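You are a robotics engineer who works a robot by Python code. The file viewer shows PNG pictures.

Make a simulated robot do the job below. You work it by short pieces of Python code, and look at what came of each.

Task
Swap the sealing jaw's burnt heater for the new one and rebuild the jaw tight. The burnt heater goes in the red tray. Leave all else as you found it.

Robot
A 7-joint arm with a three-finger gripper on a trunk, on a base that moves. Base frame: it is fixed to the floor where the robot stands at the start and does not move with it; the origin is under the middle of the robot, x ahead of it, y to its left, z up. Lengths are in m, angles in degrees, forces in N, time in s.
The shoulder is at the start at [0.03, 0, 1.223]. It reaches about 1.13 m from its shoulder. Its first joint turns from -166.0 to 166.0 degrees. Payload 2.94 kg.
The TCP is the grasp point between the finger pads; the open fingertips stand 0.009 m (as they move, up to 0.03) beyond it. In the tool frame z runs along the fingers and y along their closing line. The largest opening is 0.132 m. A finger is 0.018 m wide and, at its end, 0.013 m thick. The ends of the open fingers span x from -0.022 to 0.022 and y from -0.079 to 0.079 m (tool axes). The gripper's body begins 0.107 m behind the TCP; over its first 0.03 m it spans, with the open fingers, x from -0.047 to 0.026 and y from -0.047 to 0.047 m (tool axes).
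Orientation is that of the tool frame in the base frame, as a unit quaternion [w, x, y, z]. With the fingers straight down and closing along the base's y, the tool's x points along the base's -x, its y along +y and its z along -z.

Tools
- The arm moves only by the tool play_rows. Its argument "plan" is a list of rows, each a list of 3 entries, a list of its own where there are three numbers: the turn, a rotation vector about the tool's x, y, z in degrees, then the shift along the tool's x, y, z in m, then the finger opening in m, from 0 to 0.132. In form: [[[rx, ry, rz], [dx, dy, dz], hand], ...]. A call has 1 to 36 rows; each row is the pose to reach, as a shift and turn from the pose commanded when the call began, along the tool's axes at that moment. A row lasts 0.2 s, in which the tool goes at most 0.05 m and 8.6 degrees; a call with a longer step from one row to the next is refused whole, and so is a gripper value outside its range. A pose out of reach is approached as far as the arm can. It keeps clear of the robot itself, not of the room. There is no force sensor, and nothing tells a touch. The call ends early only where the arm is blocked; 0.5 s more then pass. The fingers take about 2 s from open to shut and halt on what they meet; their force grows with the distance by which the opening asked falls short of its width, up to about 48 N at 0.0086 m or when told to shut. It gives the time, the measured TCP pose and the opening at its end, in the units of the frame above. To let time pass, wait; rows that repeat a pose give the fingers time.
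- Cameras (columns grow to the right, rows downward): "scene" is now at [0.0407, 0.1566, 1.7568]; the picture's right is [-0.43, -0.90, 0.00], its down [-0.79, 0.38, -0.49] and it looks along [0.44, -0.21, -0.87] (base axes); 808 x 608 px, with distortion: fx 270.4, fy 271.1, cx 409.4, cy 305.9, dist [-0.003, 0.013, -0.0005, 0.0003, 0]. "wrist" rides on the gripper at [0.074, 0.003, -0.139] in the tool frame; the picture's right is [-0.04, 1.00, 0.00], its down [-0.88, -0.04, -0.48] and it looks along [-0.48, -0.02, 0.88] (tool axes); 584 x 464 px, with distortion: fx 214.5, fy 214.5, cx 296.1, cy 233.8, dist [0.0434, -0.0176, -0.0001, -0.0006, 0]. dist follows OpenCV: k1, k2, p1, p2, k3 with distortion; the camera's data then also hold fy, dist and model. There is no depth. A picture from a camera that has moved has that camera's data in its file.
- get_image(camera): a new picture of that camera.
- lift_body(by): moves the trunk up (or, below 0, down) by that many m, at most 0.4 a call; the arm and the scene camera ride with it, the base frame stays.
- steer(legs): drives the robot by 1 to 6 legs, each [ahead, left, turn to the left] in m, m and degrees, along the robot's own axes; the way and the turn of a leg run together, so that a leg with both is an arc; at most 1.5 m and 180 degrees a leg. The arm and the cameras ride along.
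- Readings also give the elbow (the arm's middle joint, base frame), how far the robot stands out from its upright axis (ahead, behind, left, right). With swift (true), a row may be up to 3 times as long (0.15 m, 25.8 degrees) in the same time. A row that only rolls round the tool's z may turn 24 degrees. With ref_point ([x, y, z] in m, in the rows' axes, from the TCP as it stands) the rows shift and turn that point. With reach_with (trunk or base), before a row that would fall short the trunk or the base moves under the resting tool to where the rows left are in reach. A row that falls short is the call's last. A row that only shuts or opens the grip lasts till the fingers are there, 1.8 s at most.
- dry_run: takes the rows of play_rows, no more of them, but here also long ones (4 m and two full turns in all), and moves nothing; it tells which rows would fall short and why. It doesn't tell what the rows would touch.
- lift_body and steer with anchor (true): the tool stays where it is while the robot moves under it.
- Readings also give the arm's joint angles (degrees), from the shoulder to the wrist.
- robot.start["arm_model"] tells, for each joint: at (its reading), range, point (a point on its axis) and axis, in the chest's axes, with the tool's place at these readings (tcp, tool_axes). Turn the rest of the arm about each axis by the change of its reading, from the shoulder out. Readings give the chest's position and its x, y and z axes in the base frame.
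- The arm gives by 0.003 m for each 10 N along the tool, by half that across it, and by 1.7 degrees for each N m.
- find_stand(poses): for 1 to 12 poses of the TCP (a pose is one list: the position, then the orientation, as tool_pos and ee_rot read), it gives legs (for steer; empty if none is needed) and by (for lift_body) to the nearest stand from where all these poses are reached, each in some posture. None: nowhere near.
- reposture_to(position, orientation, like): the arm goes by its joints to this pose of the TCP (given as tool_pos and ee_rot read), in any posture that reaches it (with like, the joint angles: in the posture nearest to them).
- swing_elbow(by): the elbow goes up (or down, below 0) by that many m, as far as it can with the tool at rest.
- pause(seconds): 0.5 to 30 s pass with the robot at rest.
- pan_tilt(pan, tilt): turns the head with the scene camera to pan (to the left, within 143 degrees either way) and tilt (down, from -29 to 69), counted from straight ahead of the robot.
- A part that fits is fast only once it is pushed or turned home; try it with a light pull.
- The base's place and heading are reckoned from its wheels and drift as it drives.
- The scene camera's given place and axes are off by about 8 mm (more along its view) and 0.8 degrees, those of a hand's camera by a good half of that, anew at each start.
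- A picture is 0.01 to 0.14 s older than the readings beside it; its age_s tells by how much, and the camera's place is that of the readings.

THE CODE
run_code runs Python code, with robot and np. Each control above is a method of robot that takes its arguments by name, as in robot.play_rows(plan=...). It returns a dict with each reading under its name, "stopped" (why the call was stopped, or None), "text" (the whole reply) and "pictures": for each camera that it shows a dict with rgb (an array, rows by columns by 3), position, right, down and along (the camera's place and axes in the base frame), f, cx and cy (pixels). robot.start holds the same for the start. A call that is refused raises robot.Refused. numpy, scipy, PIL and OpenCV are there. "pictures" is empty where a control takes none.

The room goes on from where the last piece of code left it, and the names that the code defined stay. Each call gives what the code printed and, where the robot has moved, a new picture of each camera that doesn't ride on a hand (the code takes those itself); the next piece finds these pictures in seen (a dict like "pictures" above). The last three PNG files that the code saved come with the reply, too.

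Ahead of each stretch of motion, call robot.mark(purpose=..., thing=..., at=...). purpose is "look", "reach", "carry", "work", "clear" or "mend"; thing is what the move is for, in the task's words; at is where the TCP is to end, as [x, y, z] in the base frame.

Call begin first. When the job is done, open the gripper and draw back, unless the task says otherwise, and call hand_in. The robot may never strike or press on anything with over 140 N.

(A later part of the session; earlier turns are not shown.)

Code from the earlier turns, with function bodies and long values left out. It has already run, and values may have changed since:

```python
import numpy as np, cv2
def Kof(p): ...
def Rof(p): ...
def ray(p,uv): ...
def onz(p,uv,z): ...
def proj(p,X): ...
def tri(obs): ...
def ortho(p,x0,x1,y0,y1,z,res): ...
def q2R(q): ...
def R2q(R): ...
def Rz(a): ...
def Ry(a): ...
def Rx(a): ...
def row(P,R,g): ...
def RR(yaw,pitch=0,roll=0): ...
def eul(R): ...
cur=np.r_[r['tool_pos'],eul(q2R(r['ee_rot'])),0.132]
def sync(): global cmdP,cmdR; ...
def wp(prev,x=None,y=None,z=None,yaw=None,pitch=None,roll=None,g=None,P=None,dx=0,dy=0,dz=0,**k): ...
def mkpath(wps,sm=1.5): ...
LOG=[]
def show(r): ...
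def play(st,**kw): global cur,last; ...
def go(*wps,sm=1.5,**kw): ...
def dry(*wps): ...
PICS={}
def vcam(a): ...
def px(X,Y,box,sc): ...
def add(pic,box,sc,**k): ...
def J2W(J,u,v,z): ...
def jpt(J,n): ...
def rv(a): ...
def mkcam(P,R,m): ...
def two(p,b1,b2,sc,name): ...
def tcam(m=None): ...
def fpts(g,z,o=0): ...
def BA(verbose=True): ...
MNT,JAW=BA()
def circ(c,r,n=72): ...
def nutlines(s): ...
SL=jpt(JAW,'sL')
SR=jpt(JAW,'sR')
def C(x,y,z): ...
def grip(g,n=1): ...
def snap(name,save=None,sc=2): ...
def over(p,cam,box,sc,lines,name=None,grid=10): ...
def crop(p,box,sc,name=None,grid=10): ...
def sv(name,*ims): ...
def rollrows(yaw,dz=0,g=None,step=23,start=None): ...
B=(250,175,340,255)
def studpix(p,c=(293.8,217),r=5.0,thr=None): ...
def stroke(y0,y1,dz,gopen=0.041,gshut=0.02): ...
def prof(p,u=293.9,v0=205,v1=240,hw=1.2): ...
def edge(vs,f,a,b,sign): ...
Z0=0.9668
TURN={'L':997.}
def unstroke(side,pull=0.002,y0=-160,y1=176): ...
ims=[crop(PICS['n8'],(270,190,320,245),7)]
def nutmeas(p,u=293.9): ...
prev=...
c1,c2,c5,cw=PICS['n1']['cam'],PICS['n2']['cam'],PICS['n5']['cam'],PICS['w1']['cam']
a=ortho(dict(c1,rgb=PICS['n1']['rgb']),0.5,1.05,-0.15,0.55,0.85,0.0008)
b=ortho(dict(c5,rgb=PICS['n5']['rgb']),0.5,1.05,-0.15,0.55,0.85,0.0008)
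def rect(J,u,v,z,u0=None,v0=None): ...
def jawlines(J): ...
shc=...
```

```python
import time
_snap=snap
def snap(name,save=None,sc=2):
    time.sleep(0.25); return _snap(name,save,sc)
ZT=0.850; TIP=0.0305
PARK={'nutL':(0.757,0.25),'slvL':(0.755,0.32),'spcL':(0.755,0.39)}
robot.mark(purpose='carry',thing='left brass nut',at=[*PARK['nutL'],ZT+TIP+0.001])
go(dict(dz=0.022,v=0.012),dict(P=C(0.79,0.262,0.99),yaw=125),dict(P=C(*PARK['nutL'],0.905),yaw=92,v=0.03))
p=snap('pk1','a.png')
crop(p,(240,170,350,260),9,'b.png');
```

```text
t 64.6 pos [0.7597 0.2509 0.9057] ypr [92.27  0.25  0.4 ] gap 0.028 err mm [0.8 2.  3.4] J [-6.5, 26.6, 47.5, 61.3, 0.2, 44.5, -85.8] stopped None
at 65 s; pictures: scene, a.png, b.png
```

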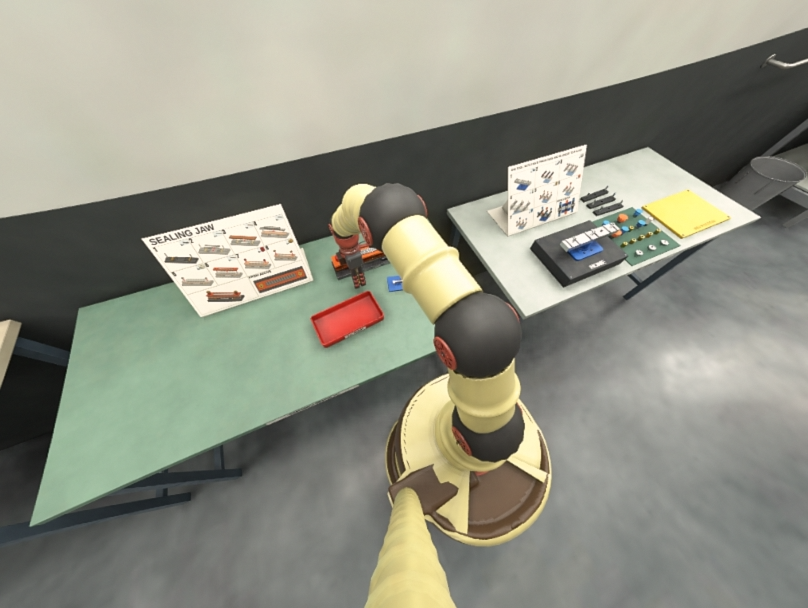

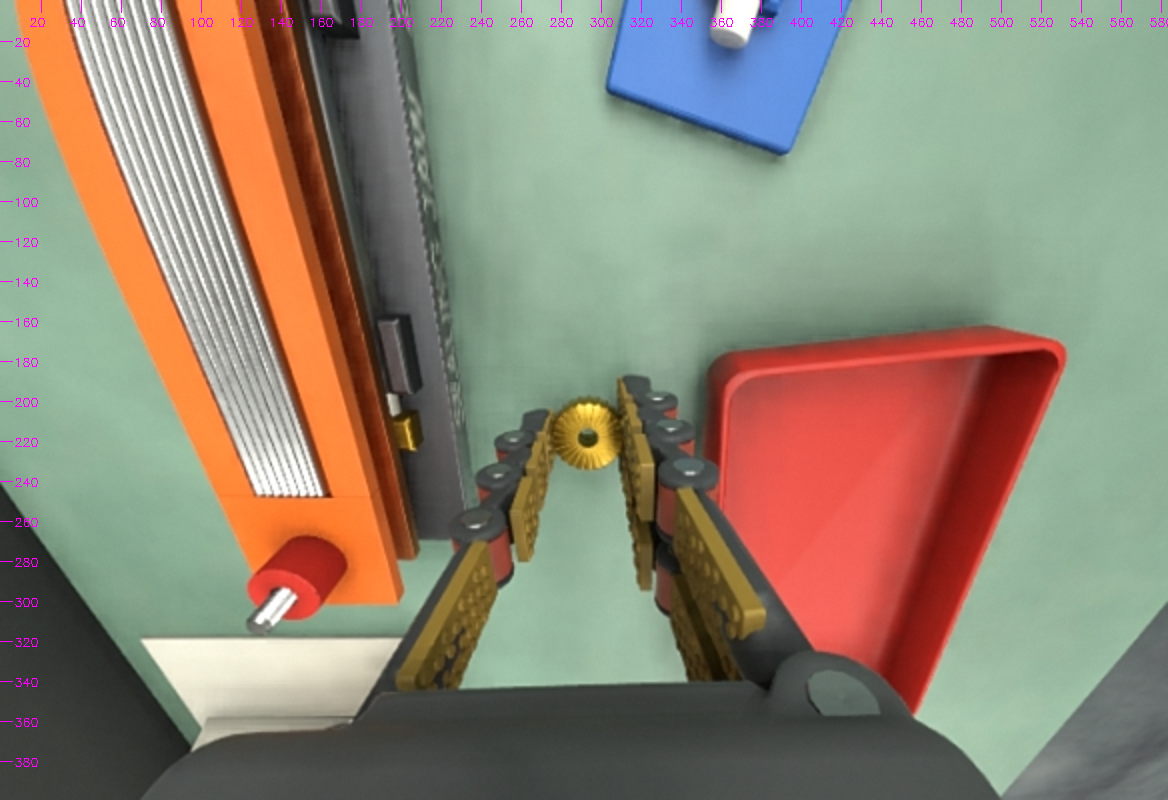

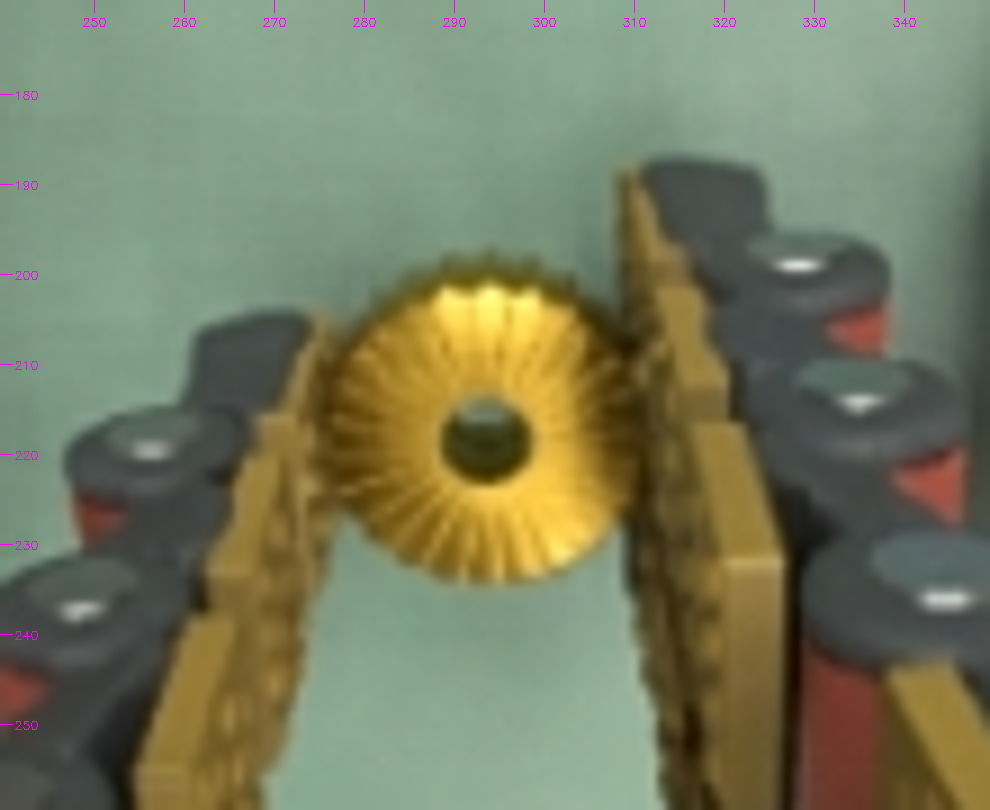

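```python
p=PICS['pk1']
def slv(c,z0,z1,r,rh=0.0042): return [circ([c[0],c[1],z0],r),circ([c[0],c[1],z1],r),circ([c[0],c[1],z1],rh),circ([c[0],c[1],JAW['sz']],0.003)]
a=over(p,p['cam'],(105,235,215,325),9,slv(SL,JAW['gz'],0.936,0.0115)+jawlines(JAW)[:1],'b.png')
def upd():
    "running estimate of true-minus-commanded from the last free-air picture"
    p=list(PICS.values())[-1]; return p['P']-p['cmd'][:3]
e=upd(); print(e)
go(dict(z=0.8828-e[2],v=0.012))
grip(0.042)
robot.mark(purpose='reach',thing='left red sleeve',at=[SL[0],SL[1],0.95])
go(dict(dz=0.03,v=0.025),dict(P=C(0.775,0.256,0.985),yaw=72),dict(P=C(SL[0],SL[1],0.992),yaw=30))
p=snap('sl1','a.png')
over(p,p['cam'],(250,165,340,245),10,slv(SL,JAW['gz'],0.936,0.0115),'c.png');
```

```text
[-0.0007  0.0015  0.0031]
t 66.5 pos [0.759  0.2496 0.8816] ypr [92.43  0.08 -0.08] gap 0.028 err mm [0.1 0.7 1.9] J [-6.4, 28.5, 48.2, 60.6, 0.4, 42.1, -86.1] stopped None
t 67.5 pos [0.7593 0.25   0.8817] ypr [92.43 -0.    0.  ] gap 0.0416 err mm [0.4 1.1 2. ] J [-6.5, 28.6, 48.1, 60.5, 0.3, 42.3, -86.0] stopped None
t 70.3 pos [0.8664 0.289  0.9927] ypr [30.02 -0.14 -0.08] gap 0.0416 err mm [-0.5  1.8  3.4] J [-8.5, 40.4, 32.0, 45.3, -0.1, 62.0, -21.4] stopped None
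at 70 s; pictures: scene, b.png, a.png, c.png
```

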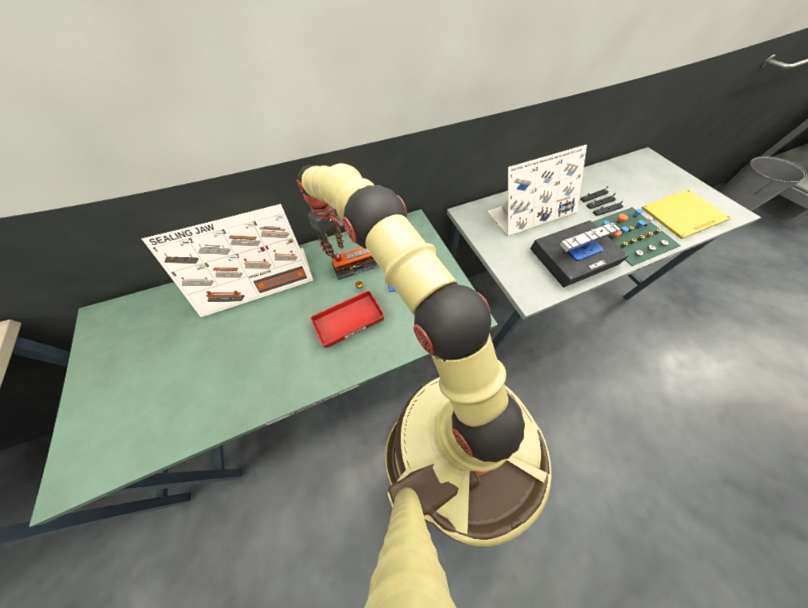

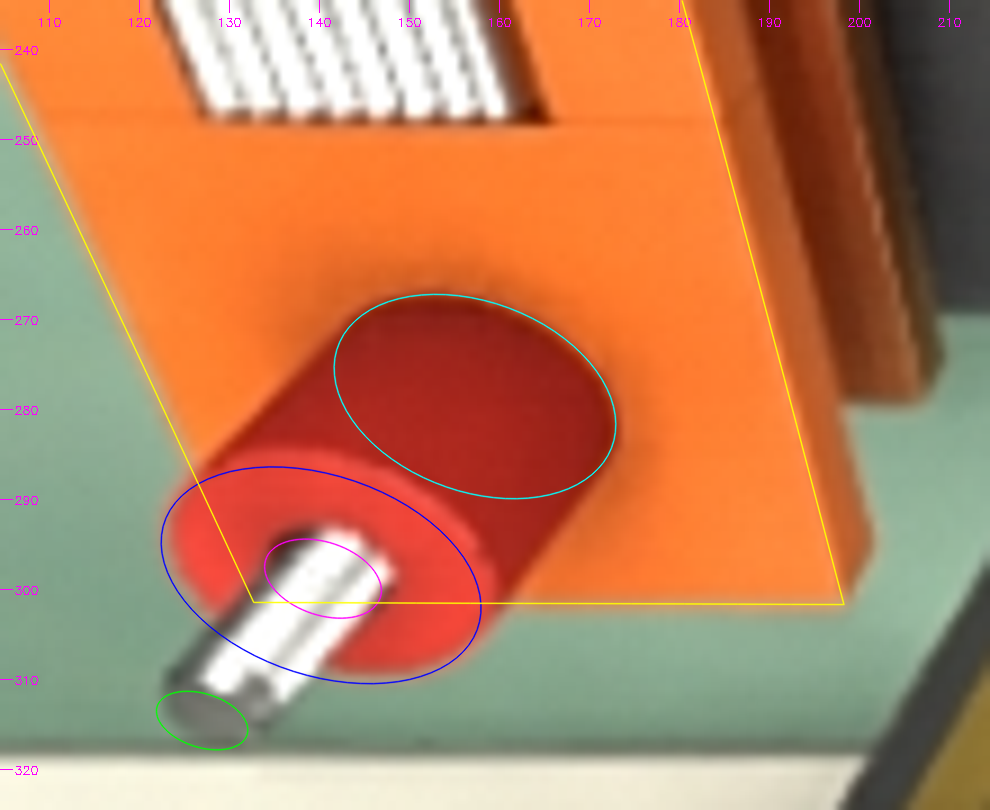

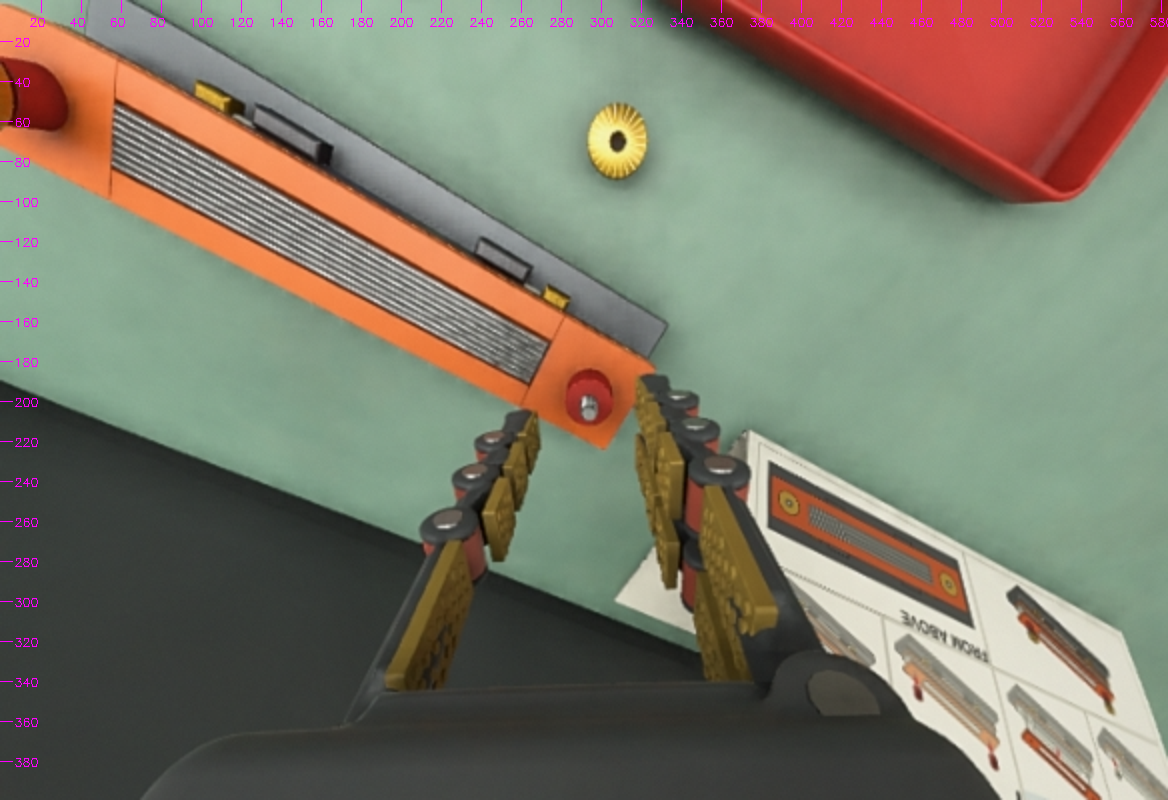

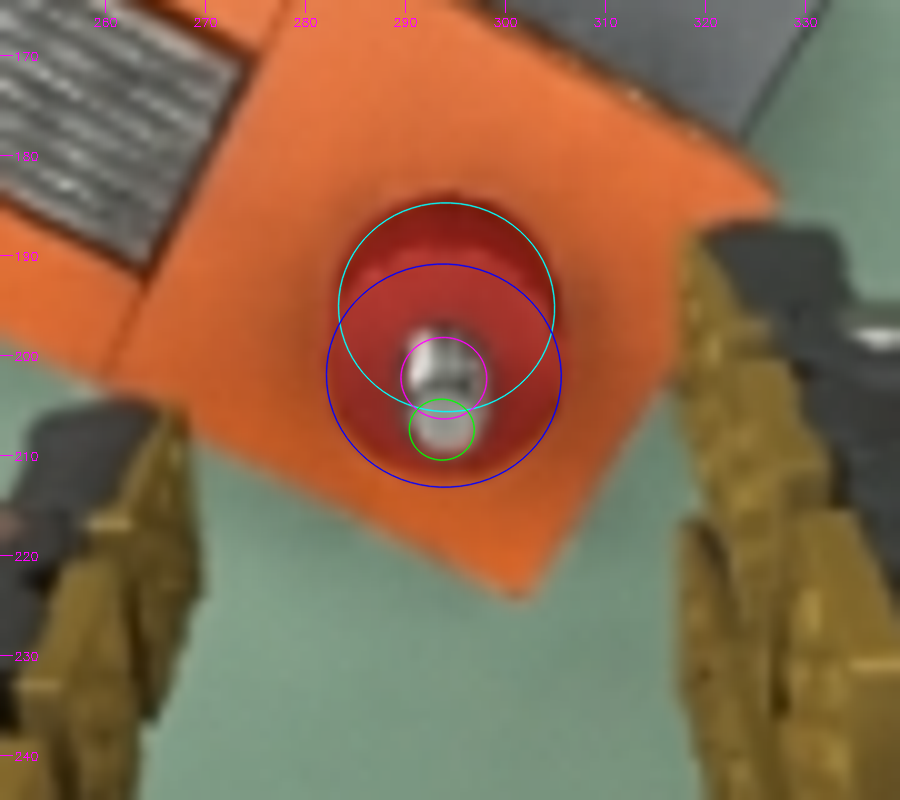

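```python
e=upd(); print(e)
tgt=np.array([SL[0]-0.0004,SL[1]-0.0002,0.9495])
go(dict(P=list(tgt-[e[0],e[1],0.0027]),yaw=15,g=0.036,v=0.018))
grip(0.016)
p=snap('sl2')
robot.mark(purpose='carry',thing='left red sleeve',at=[*PARK['slvL'],0.8845])
go(dict(dz=0.047,v=0.016),dict(P=C(0.785,0.312,0.99),yaw=-25),dict(P=C(*PARK['slvL'],0.905),yaw=-55,v=0.035),dict(P=C(*PARK['slvL'],0.8843),v=0.012))
q=snap('sl3')
sv('a.png',crop(p,B,8),crop(q,B,8))
```

```text
[-0.0011  0.0012  0.0025]
t 72.2 pos [0.8641 0.2874 0.9495] ypr [15.29  0.05  0.34] gap 0.0362 err mm [-1.6  0.5  2.7] J [-8.3, 42.4, 34.4, 44.0, 0.4, 58.9, -7.2] stopped None
t 73.8 pos [0.8641 0.2877 0.9495] ypr [15.29 -0.    0.  ] gap 0.0224 err mm [-1.6  0.8  2.7] J [-8.4, 42.0, 34.6, 44.3, 0.0, 58.5, -6.8] stopped None
t 77.3 pos [0.7552 0.3205 0.8814] ypr [-55.03  -0.31   0.1 ] gap 0.0226 err mm [-1.7  1.6 -0.2] J [-12.5, 30.4, 46.1, 60.2, 0.6, 43.0, 67.1] stopped None
at 77 s; pictures: scene, a.png
```

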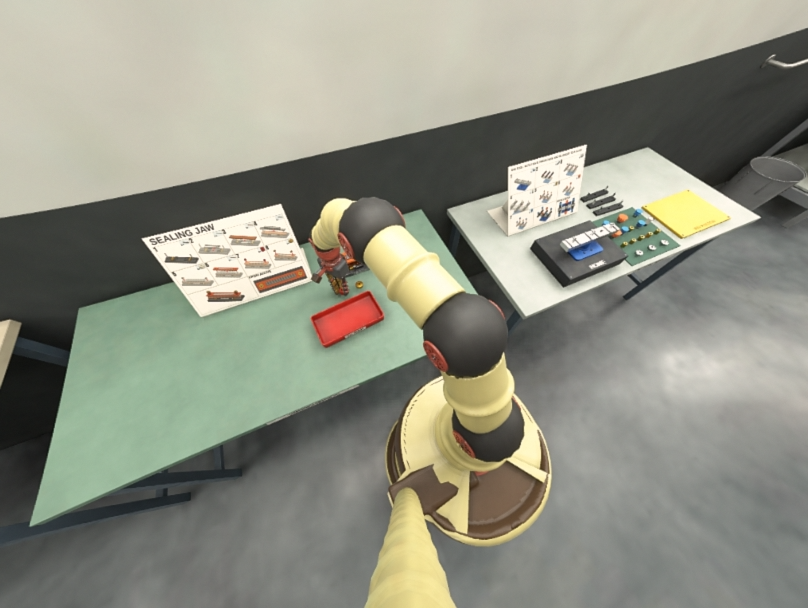

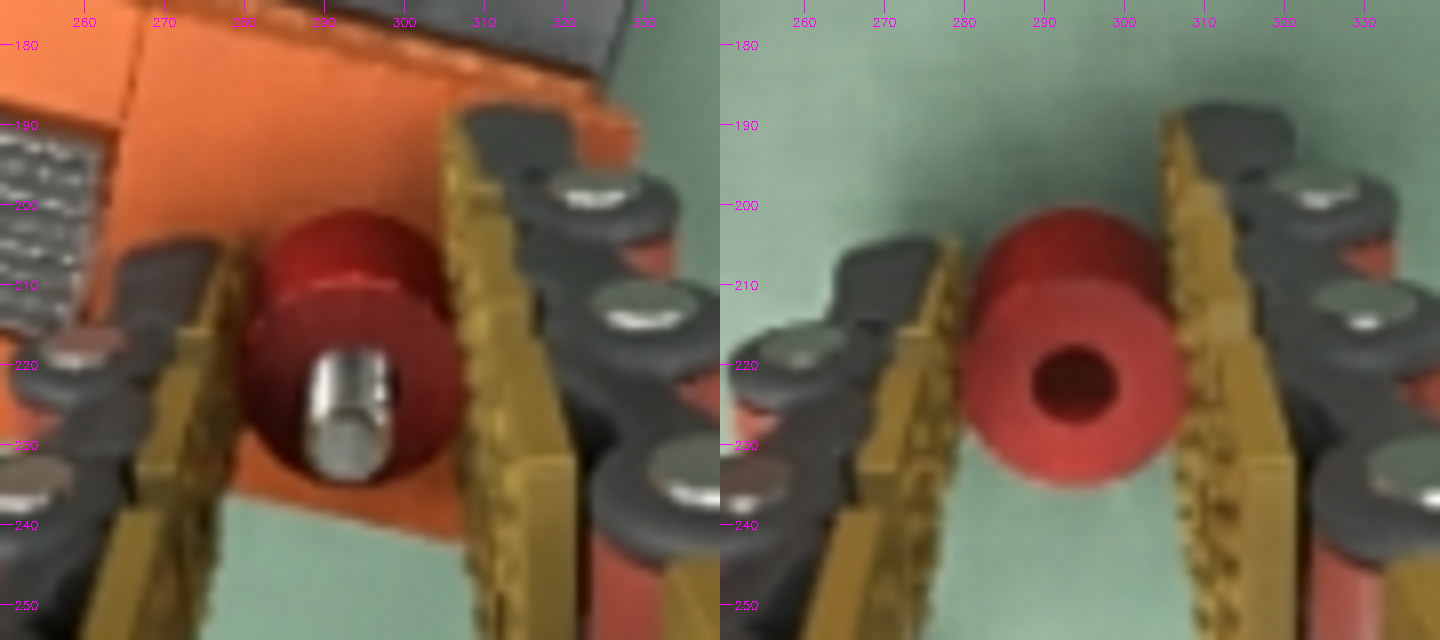

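```python
print(PICS['sl2']['P'],PICS['sl3']['P'])
grip(0.037)
q=snap('sl4')
robot.mark(purpose='reach',thing='right brass nut',at=[SR[0],SR[1],0.9695])
go(dict(dz=0.035,v=0.025),dict(P=C(0.765,0.28,0.985),yaw=-75,g=0.042),dict(P=C(SR[0]-0.005,SR[1]+0.01,0.995),yaw=-158),dict(P=C(SR[0],SR[1],0.987),yaw=-168))
p=snap('r1','b.png')
sv('a.png',crop(q,B,8),over(p,p['cam'],B,8,nutlines('sR')))
```

```text
[0.8636 0.2879 0.9494] [0.7555 0.3205 0.8817]
t 78.0 pos [0.7551 0.3203 0.8826] ypr [-55.03  -0.31   0.1 ] gap 0.0368 err mm [-1.8  1.4  1. ] J [-12.5, 30.3, 46.1, 60.3, 0.5, 43.0, 67.1] stopped None
t 82.2 pos [0.8594 0.0358 0.9871] ypr [-167.83    0.01    0.11] gap 0.0417 err mm [ 0.4 -0.8  2.8] J [10.5, 40.4, 31.2, 47.4, 0.0, 60.7, 157.4] stopped None
at 82 s; pictures: scene, b.png, a.png
```

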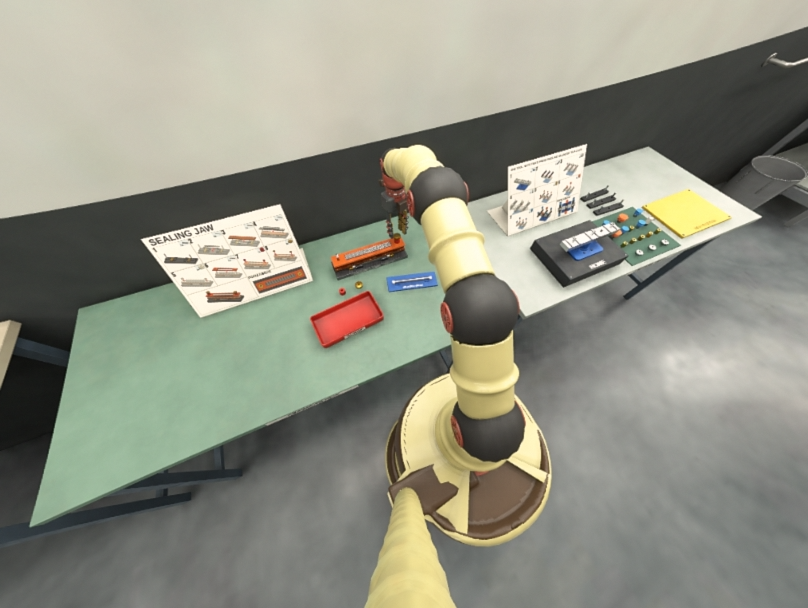

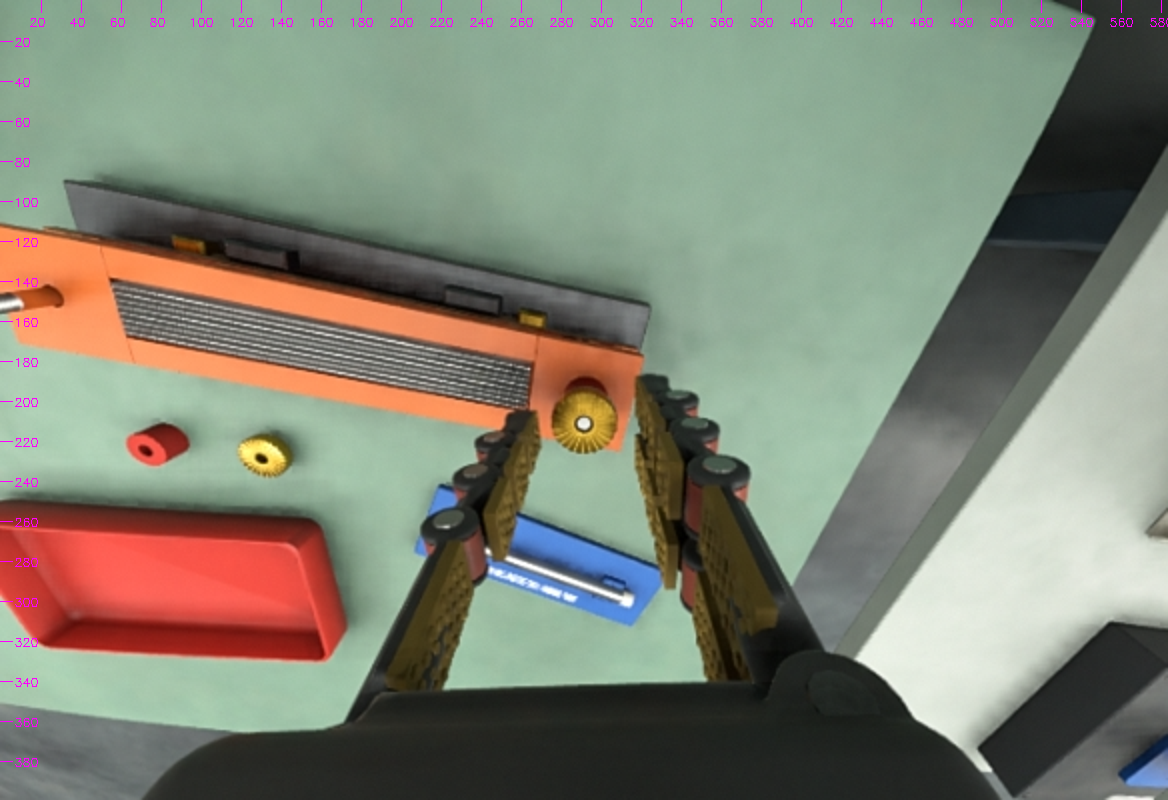

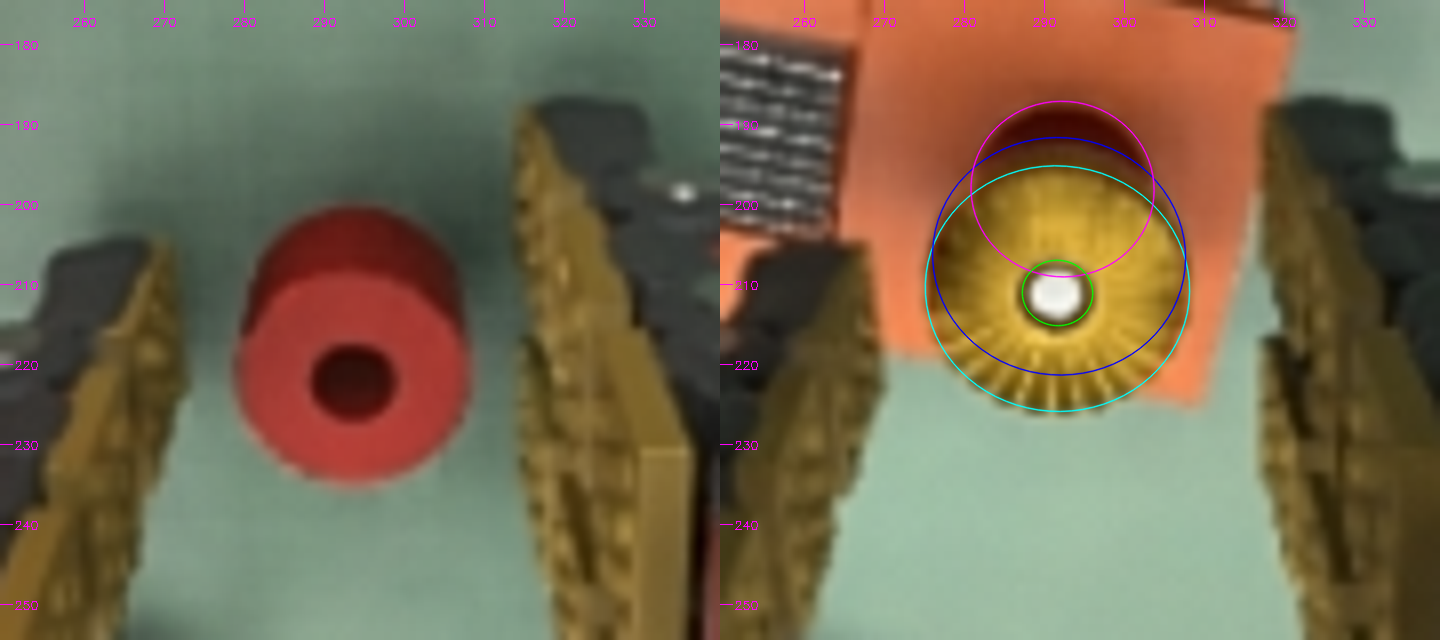

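```python
def axis_err(p,uv,z):
    "base-frame offset from the tool axis to the point seen at uv at height z"
    X=onz(p['cam'],uv,z); zt=p['Rt'][:,2]; A=p['P']+zt*(z-p['P'][2])/zt[2]; return X-A
sp=studpix(p,(291.6,211),4.6); d=axis_err(p,sp[:2],JAW['sz']); print(sp,d)
go(dict(dx=d[0],dy=d[1],z=0.9668,yaw=-179,v=0.012))
p=snap('r2'); sp=studpix(p,(293,218),5); print(sp,axis_err(p,sp[:2],JAW['sz']),p['P'])
over(p,p['cam'],B,8,nutlines('sR'),'a.png');
```

```text
[291.5206 211.2764  29.5853 227.8   ] [-0.0013  0.0013  0.    ]
t 83.8 pos [0.8572 0.038  0.9698] ypr [-179.08    0.11   -0.  ] gap 0.0417 err mm [-0.4  0.1  3. ] J [10.5, 41.1, 31.8, 47.6, 0.1, 59.2, 168.5] stopped None
[293.9065 217.3634  37.615  187.2   ] [ 0.0007 -0.0009  0.    ] [0.8568 0.0382 0.9695]
at 84 s; pictures: scene, a.png
```

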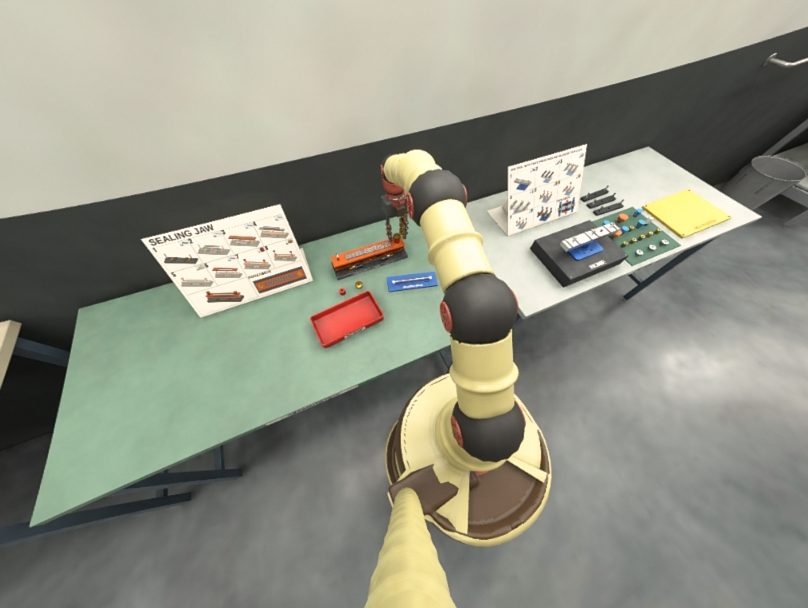

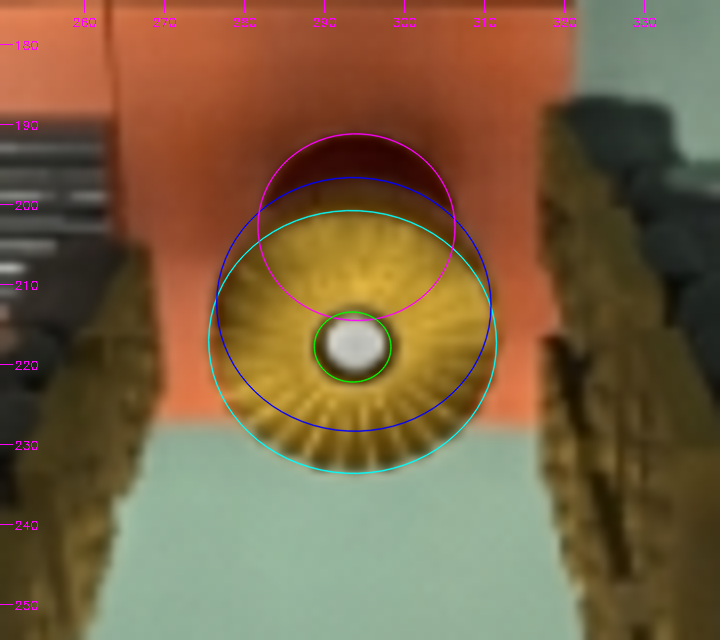

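```python
robot.mark(purpose='work',thing='right brass nut',at=[SR[0],SR[1],0.975])
grip(0.02); p=snap('r3'); prev=nutmeas(p); print(prev); ims=[crop(p,(270,190,320,245),5)]
play(rollrows(157,dz=0.001)); TURN['R']=336.
q=snap('rr0'); m=nutmeas(q); print(m); prev=m; ims.append(crop(q,(270,190,320,245),5))
for k in range(4):
    unstroke('R',pull=0.0 if k<2 else 0.002,y0=-179,y1=157); q=snap('rr%d'%(k+1)); m=nutmeas(q); print(TURN,m,(q['P']-cur[:3])*1e3)
    ims.append(crop(q,(270,190,320,245),5))
    d=m[4]-prev[4]; prev=m
    if d>0.9 or d<0.1: print('changed',d); break
sv('a.png',*ims)
```

```text
t 85.5 pos [0.8573 0.0374 0.9692] ypr [-179.2     0.11   -0.  ] gap 0.0276 err mm [-0.3 -0.5  2.4] J [10.4, 40.3, 34.4, 45.0, 0.0, 60.0, 168.9] stopped None
[220.97 222.5  233.78   1.53  12.81]
t 89.1 pos [0.8577 0.0381 0.9707] ypr [157.4    0.09   0.13] gap 0.0276 err mm [0.1 0.2 2.9] J [10.4, 41.7, 30.4, 48.5, -0.1, 59.2, -167.7] stopped None
[220.67 222.6  234.07   1.93  13.4 ]
t 98.1 pos [0.8578 0.0395 0.9698] ypr [157.16  -0.     0.  ] gap 0.0276 err mm [0.2 1.6 1.1] J [10.4, 43.2, 25.6, 53.2, 0.0, 57.6, -167.5] stopped None
{'L': 1669.0, 'R': 672.0} [220.14 222.68 234.29   2.54  14.15] [-0.2361  1.5261  1.4562]
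t 106.9 pos [0.8571 0.0385 0.9715] ypr [157.04  -0.     0.  ] gap 0.0274 err mm [-0.5  0.6  1.9] J [10.4, 44.2, 22.9, 55.3, 0.0, 57.2, -167.5] stopped None
{'L': 1669.0, 'R': 1008.0} [219.31 222.26 233.87   2.95  14.56] [-0.9053  0.4917  1.9729]
t 116.0 pos [0.8573 0.0384 0.9739] ypr [157.16   0.14  -0.09] gap 0.0281 err mm [-0.3  0.5  1.4] J [10.4, 44.1, 23.1, 54.9, 0.1, 57.6, -167.7] stopped None
{'L': 1669.0, 'R': 1344.0} [219.5  222.9  234.65   3.4   15.14] [-0.145   0.6401  1.0292]
t 124.9 pos [0.8575 0.0387 0.9758] ypr [157.16   0.18  -0.31] gap 0.0277 err mm [-0.1  0.8  2.3] J [10.6, 44.6, 21.6, 56.0, 0.5, 57.6, -167.9] stopped None
{'L': 1669.0, 'R': 1680.0} [217.56 222.73 234.3    5.17  16.74] [-0.8398  0.5629  2.4818]
changed 1.5999999999999979
at 125 s; pictures: scene, a.png
```

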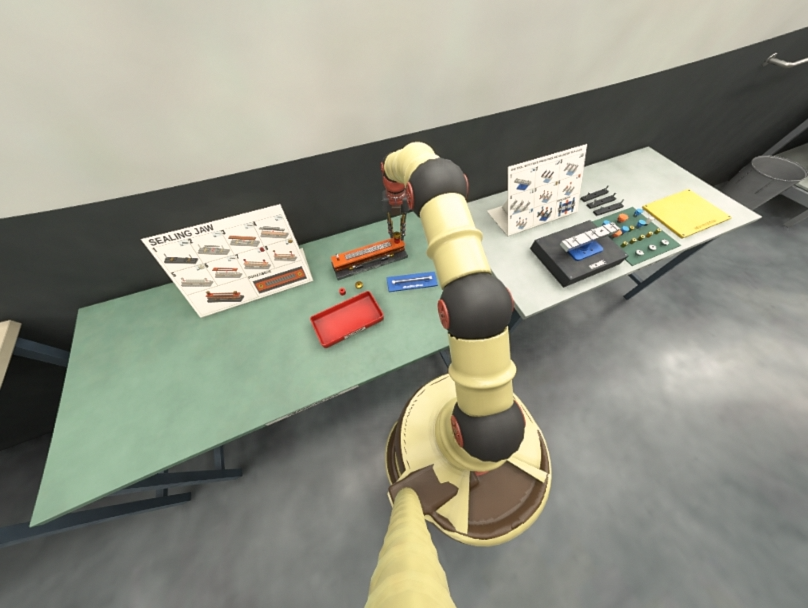

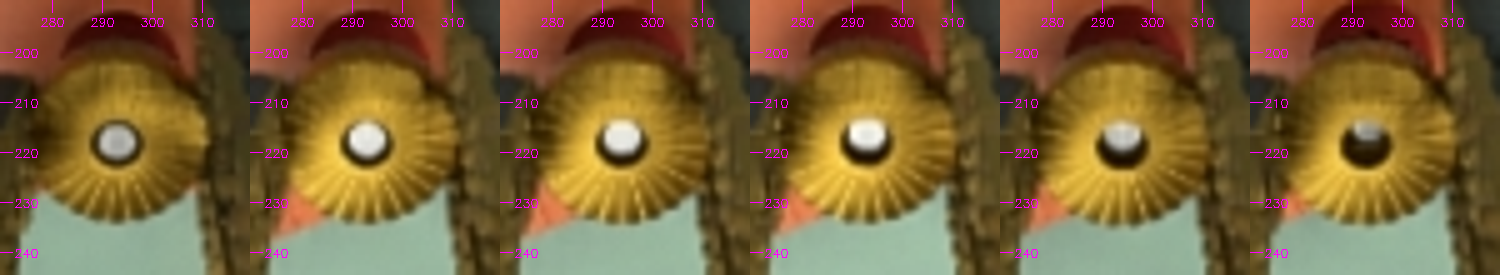

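```python
PARK.update(nutR=(0.768,0.02),slvR=(0.768,-0.05),spcR=(0.845,-0.065))
OFF=np.array([-0.0004,0.0004,0.0024])
robot.mark(purpose='carry',thing='right brass nut',at=[*PARK['nutR'],0.883])
go(dict(dz=0.02,v=0.012),dict(P=C(0.79,0.024,0.992),yaw=125),dict(P=C(*PARK['nutR'],0.905),yaw=92,v=0.03),dict(P=C(*PARK['nutR'],0.8825),v=0.01))
p=snap('pk2'); print(p['P'])
grip(0.042)
q=snap('pk3'); print(q['P'])
robot.mark(purpose='reach',thing='right red sleeve',at=[SR[0],SR[1],0.95])
go(dict(dz=0.03,v=0.025),dict(P=C(0.78,0.022,0.985),yaw=90),dict(P=C(SR[0],SR[1],0.99),yaw=88.2,v=0.035))
w=snap('sr1','b.png')
sv('a.png',crop(p,B,6),crop(q,B,6),over(w,w['cam'],B,6,slv(SR,JAW['gz'],0.935,0.0115)))
```

```text
t 127.9 pos [0.7677 0.0191 0.8814] ypr [92.27  0.01  0.32] gap 0.0277 err mm [-0.7 -0.5  1.3] J [13.4, 38.3, 31.5, 68.7, 0.1, 41.4, -105.6] stopped None
[0.7663 0.0192 0.8814]
t 129.1 pos [0.7665 0.0196 0.8827] ypr [92.27  0.01  0.32] gap 0.0417 err mm [-1.9  0.   2.6] J [13.4, 37.3, 33.7, 66.9, 0.1, 41.9, -105.6] stopped None
[0.7657 0.0195 0.8823]
t 131.0 pos [0.8557 0.0387 0.9906] ypr [88.54  0.24  0.25] gap 0.0417 err mm [-1.8  1.4  3. ] J [10.6, 43.1, 22.8, 54.8, 0.3, 59.2, -99.1] stopped None
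at 131 s; pictures: scene, b.png, a.png
```

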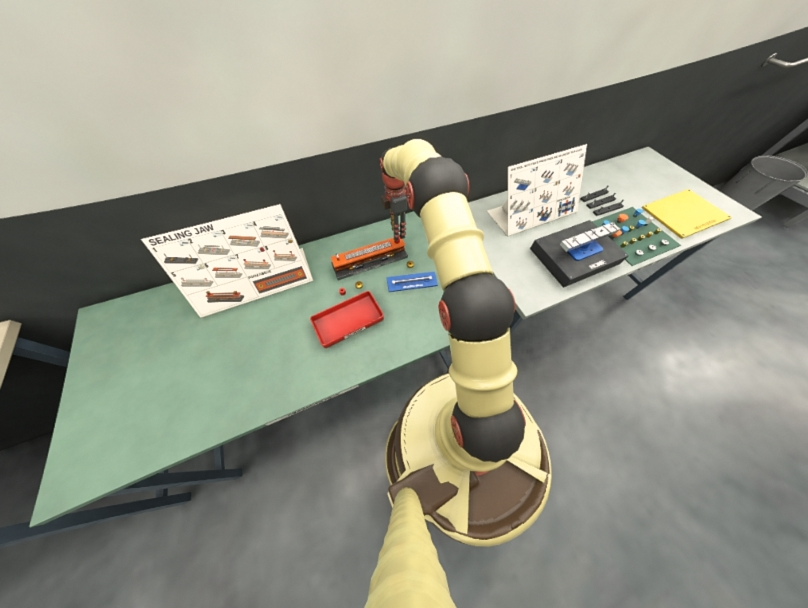

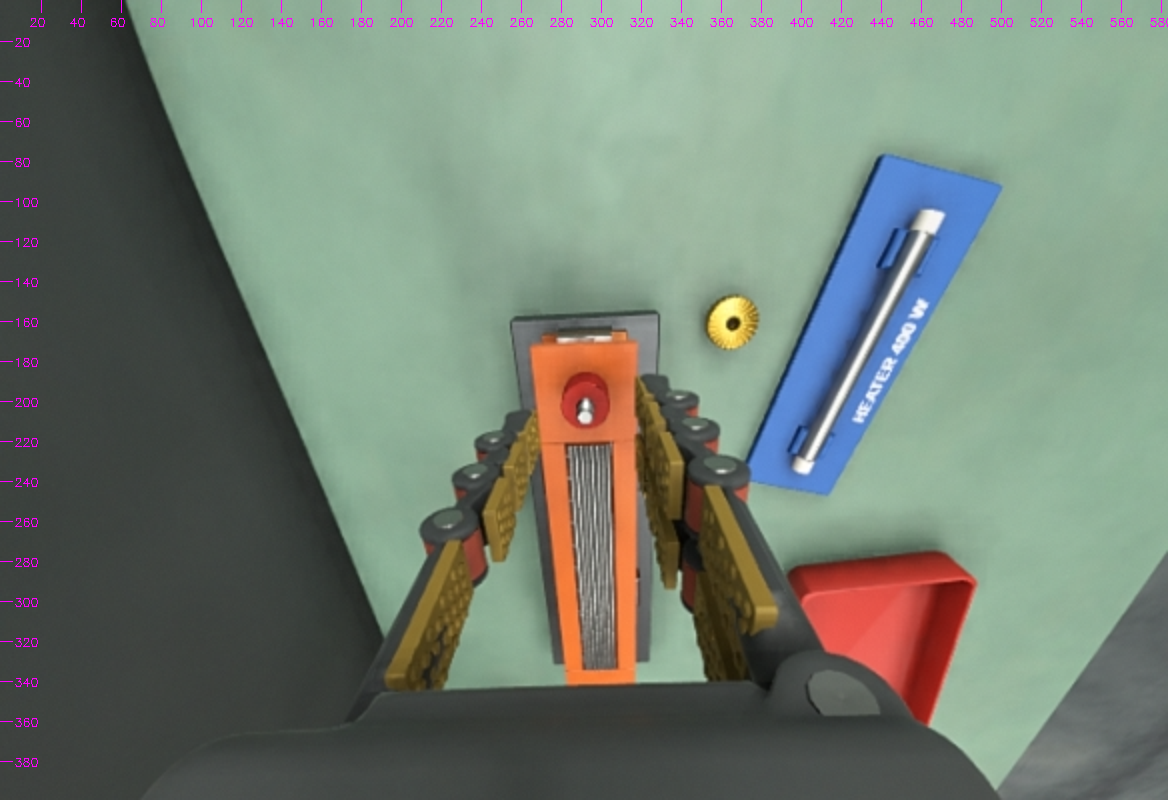

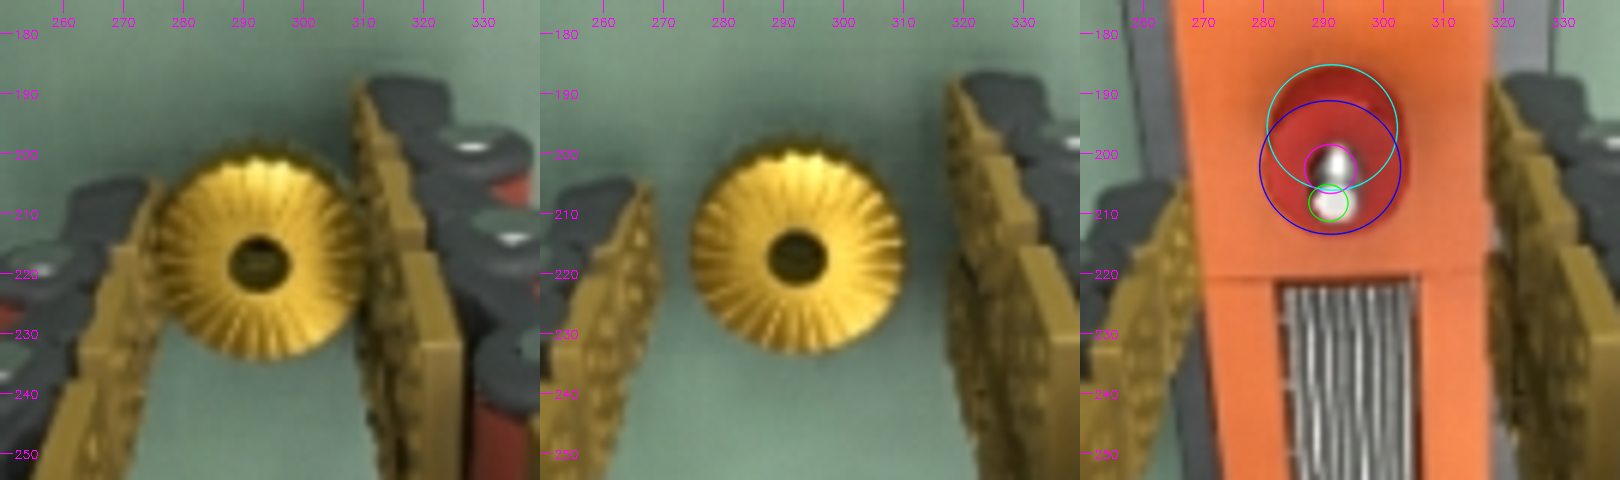

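```python
print('nutL top',tri([(PICS['sl1']['cam'],(308.3,70.2)),(PICS['r1']['cam'],(130.3,228.3))]))
print('nutR top',tri([(PICS['sr1']['cam'],(366.3,161.3)),(PICS['pk3']['cam'],(292.3,217.4))]))
w=PICS['sr1']; d=axis_err(w,(291.8,208.2),JAW['sz']); print(d)
go(dict(dx=d[0],dy=d[1],z=0.9468,g=0.036,v=0.018))
grip(0.016)
p=snap('sr2'); print(p['P'])
robot.mark(purpose='carry',thing='right red sleeve',at=[*PARK['slvR'],0.883])
go(dict(dz=0.047,v=0.016),dict(P=C(0.79,-0.03,0.985)),dict(P=C(*PARK['slvR'],0.905),v=0.035),dict(P=C(*PARK['slvR'],0.8828),v=0.01))
q=snap('sr3'); print(q['P'])
grip(0.037)
u=snap('sr4'); print(u['P'])
sv('a.png',crop(p,B,6),crop(q,B,6),crop(u,B,6))
```

```text
nutL top (array([0.758 , 0.2495, 0.8619]), [array([0. , 0.3]), array([0.1, 0.1])])
nutR top (array([0.7659, 0.0189, 0.8628]), [array([-0.2, -0.3]), array([0.3, 0.4])])
[ 0.0013 -0.0006  0.    ]
t 132.2 pos [0.8574 0.0393 0.9494] ypr [88.54  0.08 -0.08] gap 0.0367 err mm [-1.4  2.5  2.6] J [10.5, 45.7, 23.9, 54.1, 0.2, 55.8, -99.1] stopped None
t 133.6 pos [0.8585 0.0383 0.9495] ypr [88.54  0.08  0.24] gap 0.022 err mm [-0.3  1.5  2.7] J [10.5, 46.0, 23.7, 53.8, 0.1, 56.4, -99.0] stopped None
[0.8573 0.0385 0.9492]
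t 136.8 pos [ 0.7673 -0.0499  0.882 ] ypr [88.54  0.24  0.25] gap 0.022 err mm [-1.1  0.5  1.6] J [19.1, 40.5, 31.4, 63.9, 0.2, 44.1, -107.7] stopped None
[ 0.766  -0.0499  0.8814]
t 137.8 pos [ 0.7681 -0.0501  0.882 ] ypr [88.54  0.16  0.33] gap 0.0365 err mm [-0.3  0.3  1.6] J [19.1, 40.7, 31.4, 63.8, 0.2, 44.2, -107.7] stopped None
[ 0.7673 -0.0505  0.8816]
at 138 s; pictures: scene, a.png
```

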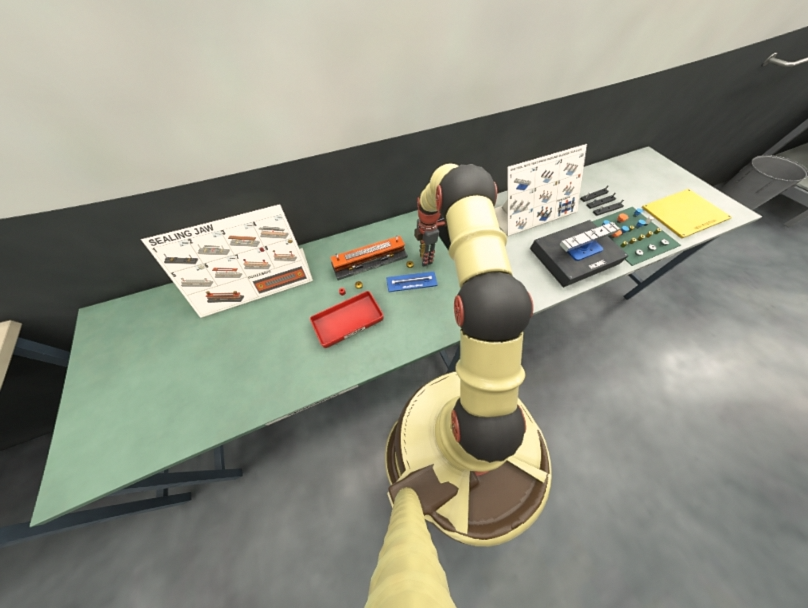

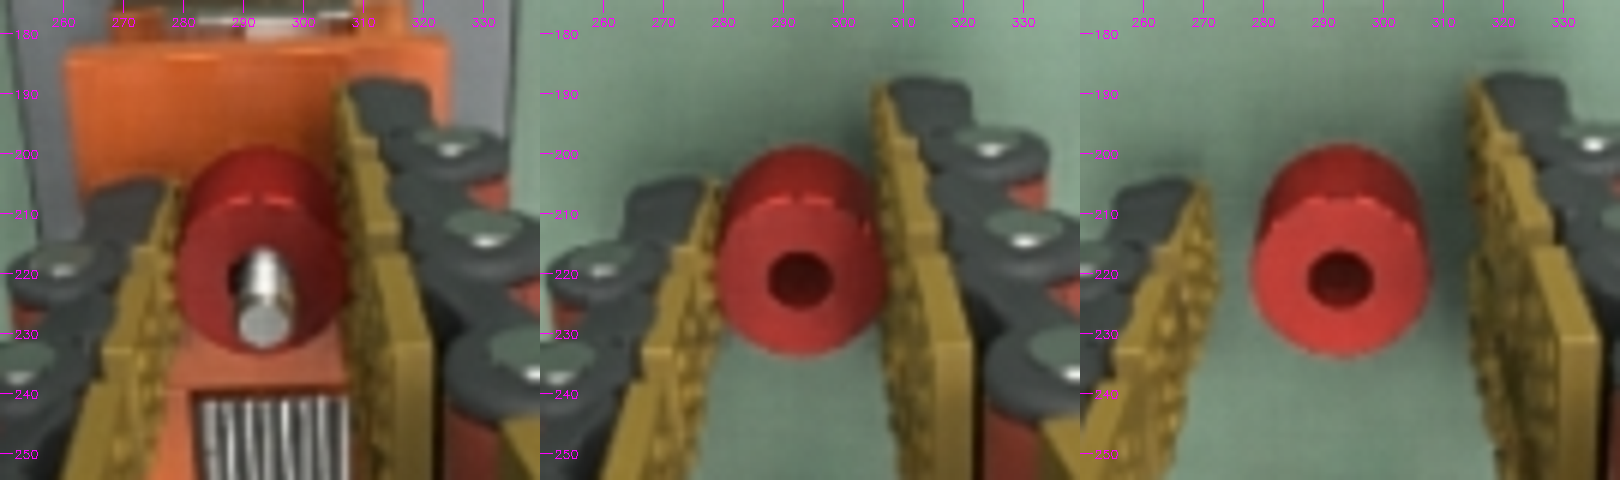

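```python
ZT=0.8475
PARK.update(guard=(0.48,0.36),bar=(0.468,0.03),plate=(0.565,0.03))
OFF=np.array([-0.001,0.001,0.0026])
JC=np.array([JAW['cx'],JAW['cy']]); JY=90+JAW['yaw']-0.3
robot.mark(purpose='reach',thing='orange guard',at=[*JC,0.938])
go(dict(dz=0.035,v=0.025),dict(P=C(0.785,0.0,0.985),g=0.05),dict(P=C(JC[0]-0.003,JC[1]-0.015,0.99),yaw=JY,g=0.07),dict(P=C(*JC,0.965),v=0.02))
p=snap('g1'); print(p['P'],eul(p['Rt']))
def studs(J): return [circ(jpt(J,s),0.003) for s in ('sL','sR')]
a=over(p,p['cam'],(220,0,370,175),6,jawlines(JAW)+studs(JAW)); b=over(p,p['cam'],(220,175,370,350),6,jawlines(JAW)+studs(JAW)); sv('a.png',a,b)
for k in ['guard','bar','plate']: print(k,dry(dict(z=1.0),dict(P=C(*PARK[k],0.96)),dict(z=0.875)))
```

```text
t 140.8 pos [0.86   0.1622 0.9649] ypr [87.89  0.16  0.17] gap 0.0692 err mm [-2.   0.2  2.5] J [1.1, 43.2, 24.1, 56.5, 0.2, 55.9, -89.2] stopped None
[0.8604 0.1628 0.9649] [87.9684  0.1581  0.1194]
guard every row is in reach
bar every row is in reach
plate every row is in reach
at 141 s; pictures: scene, a.png
```

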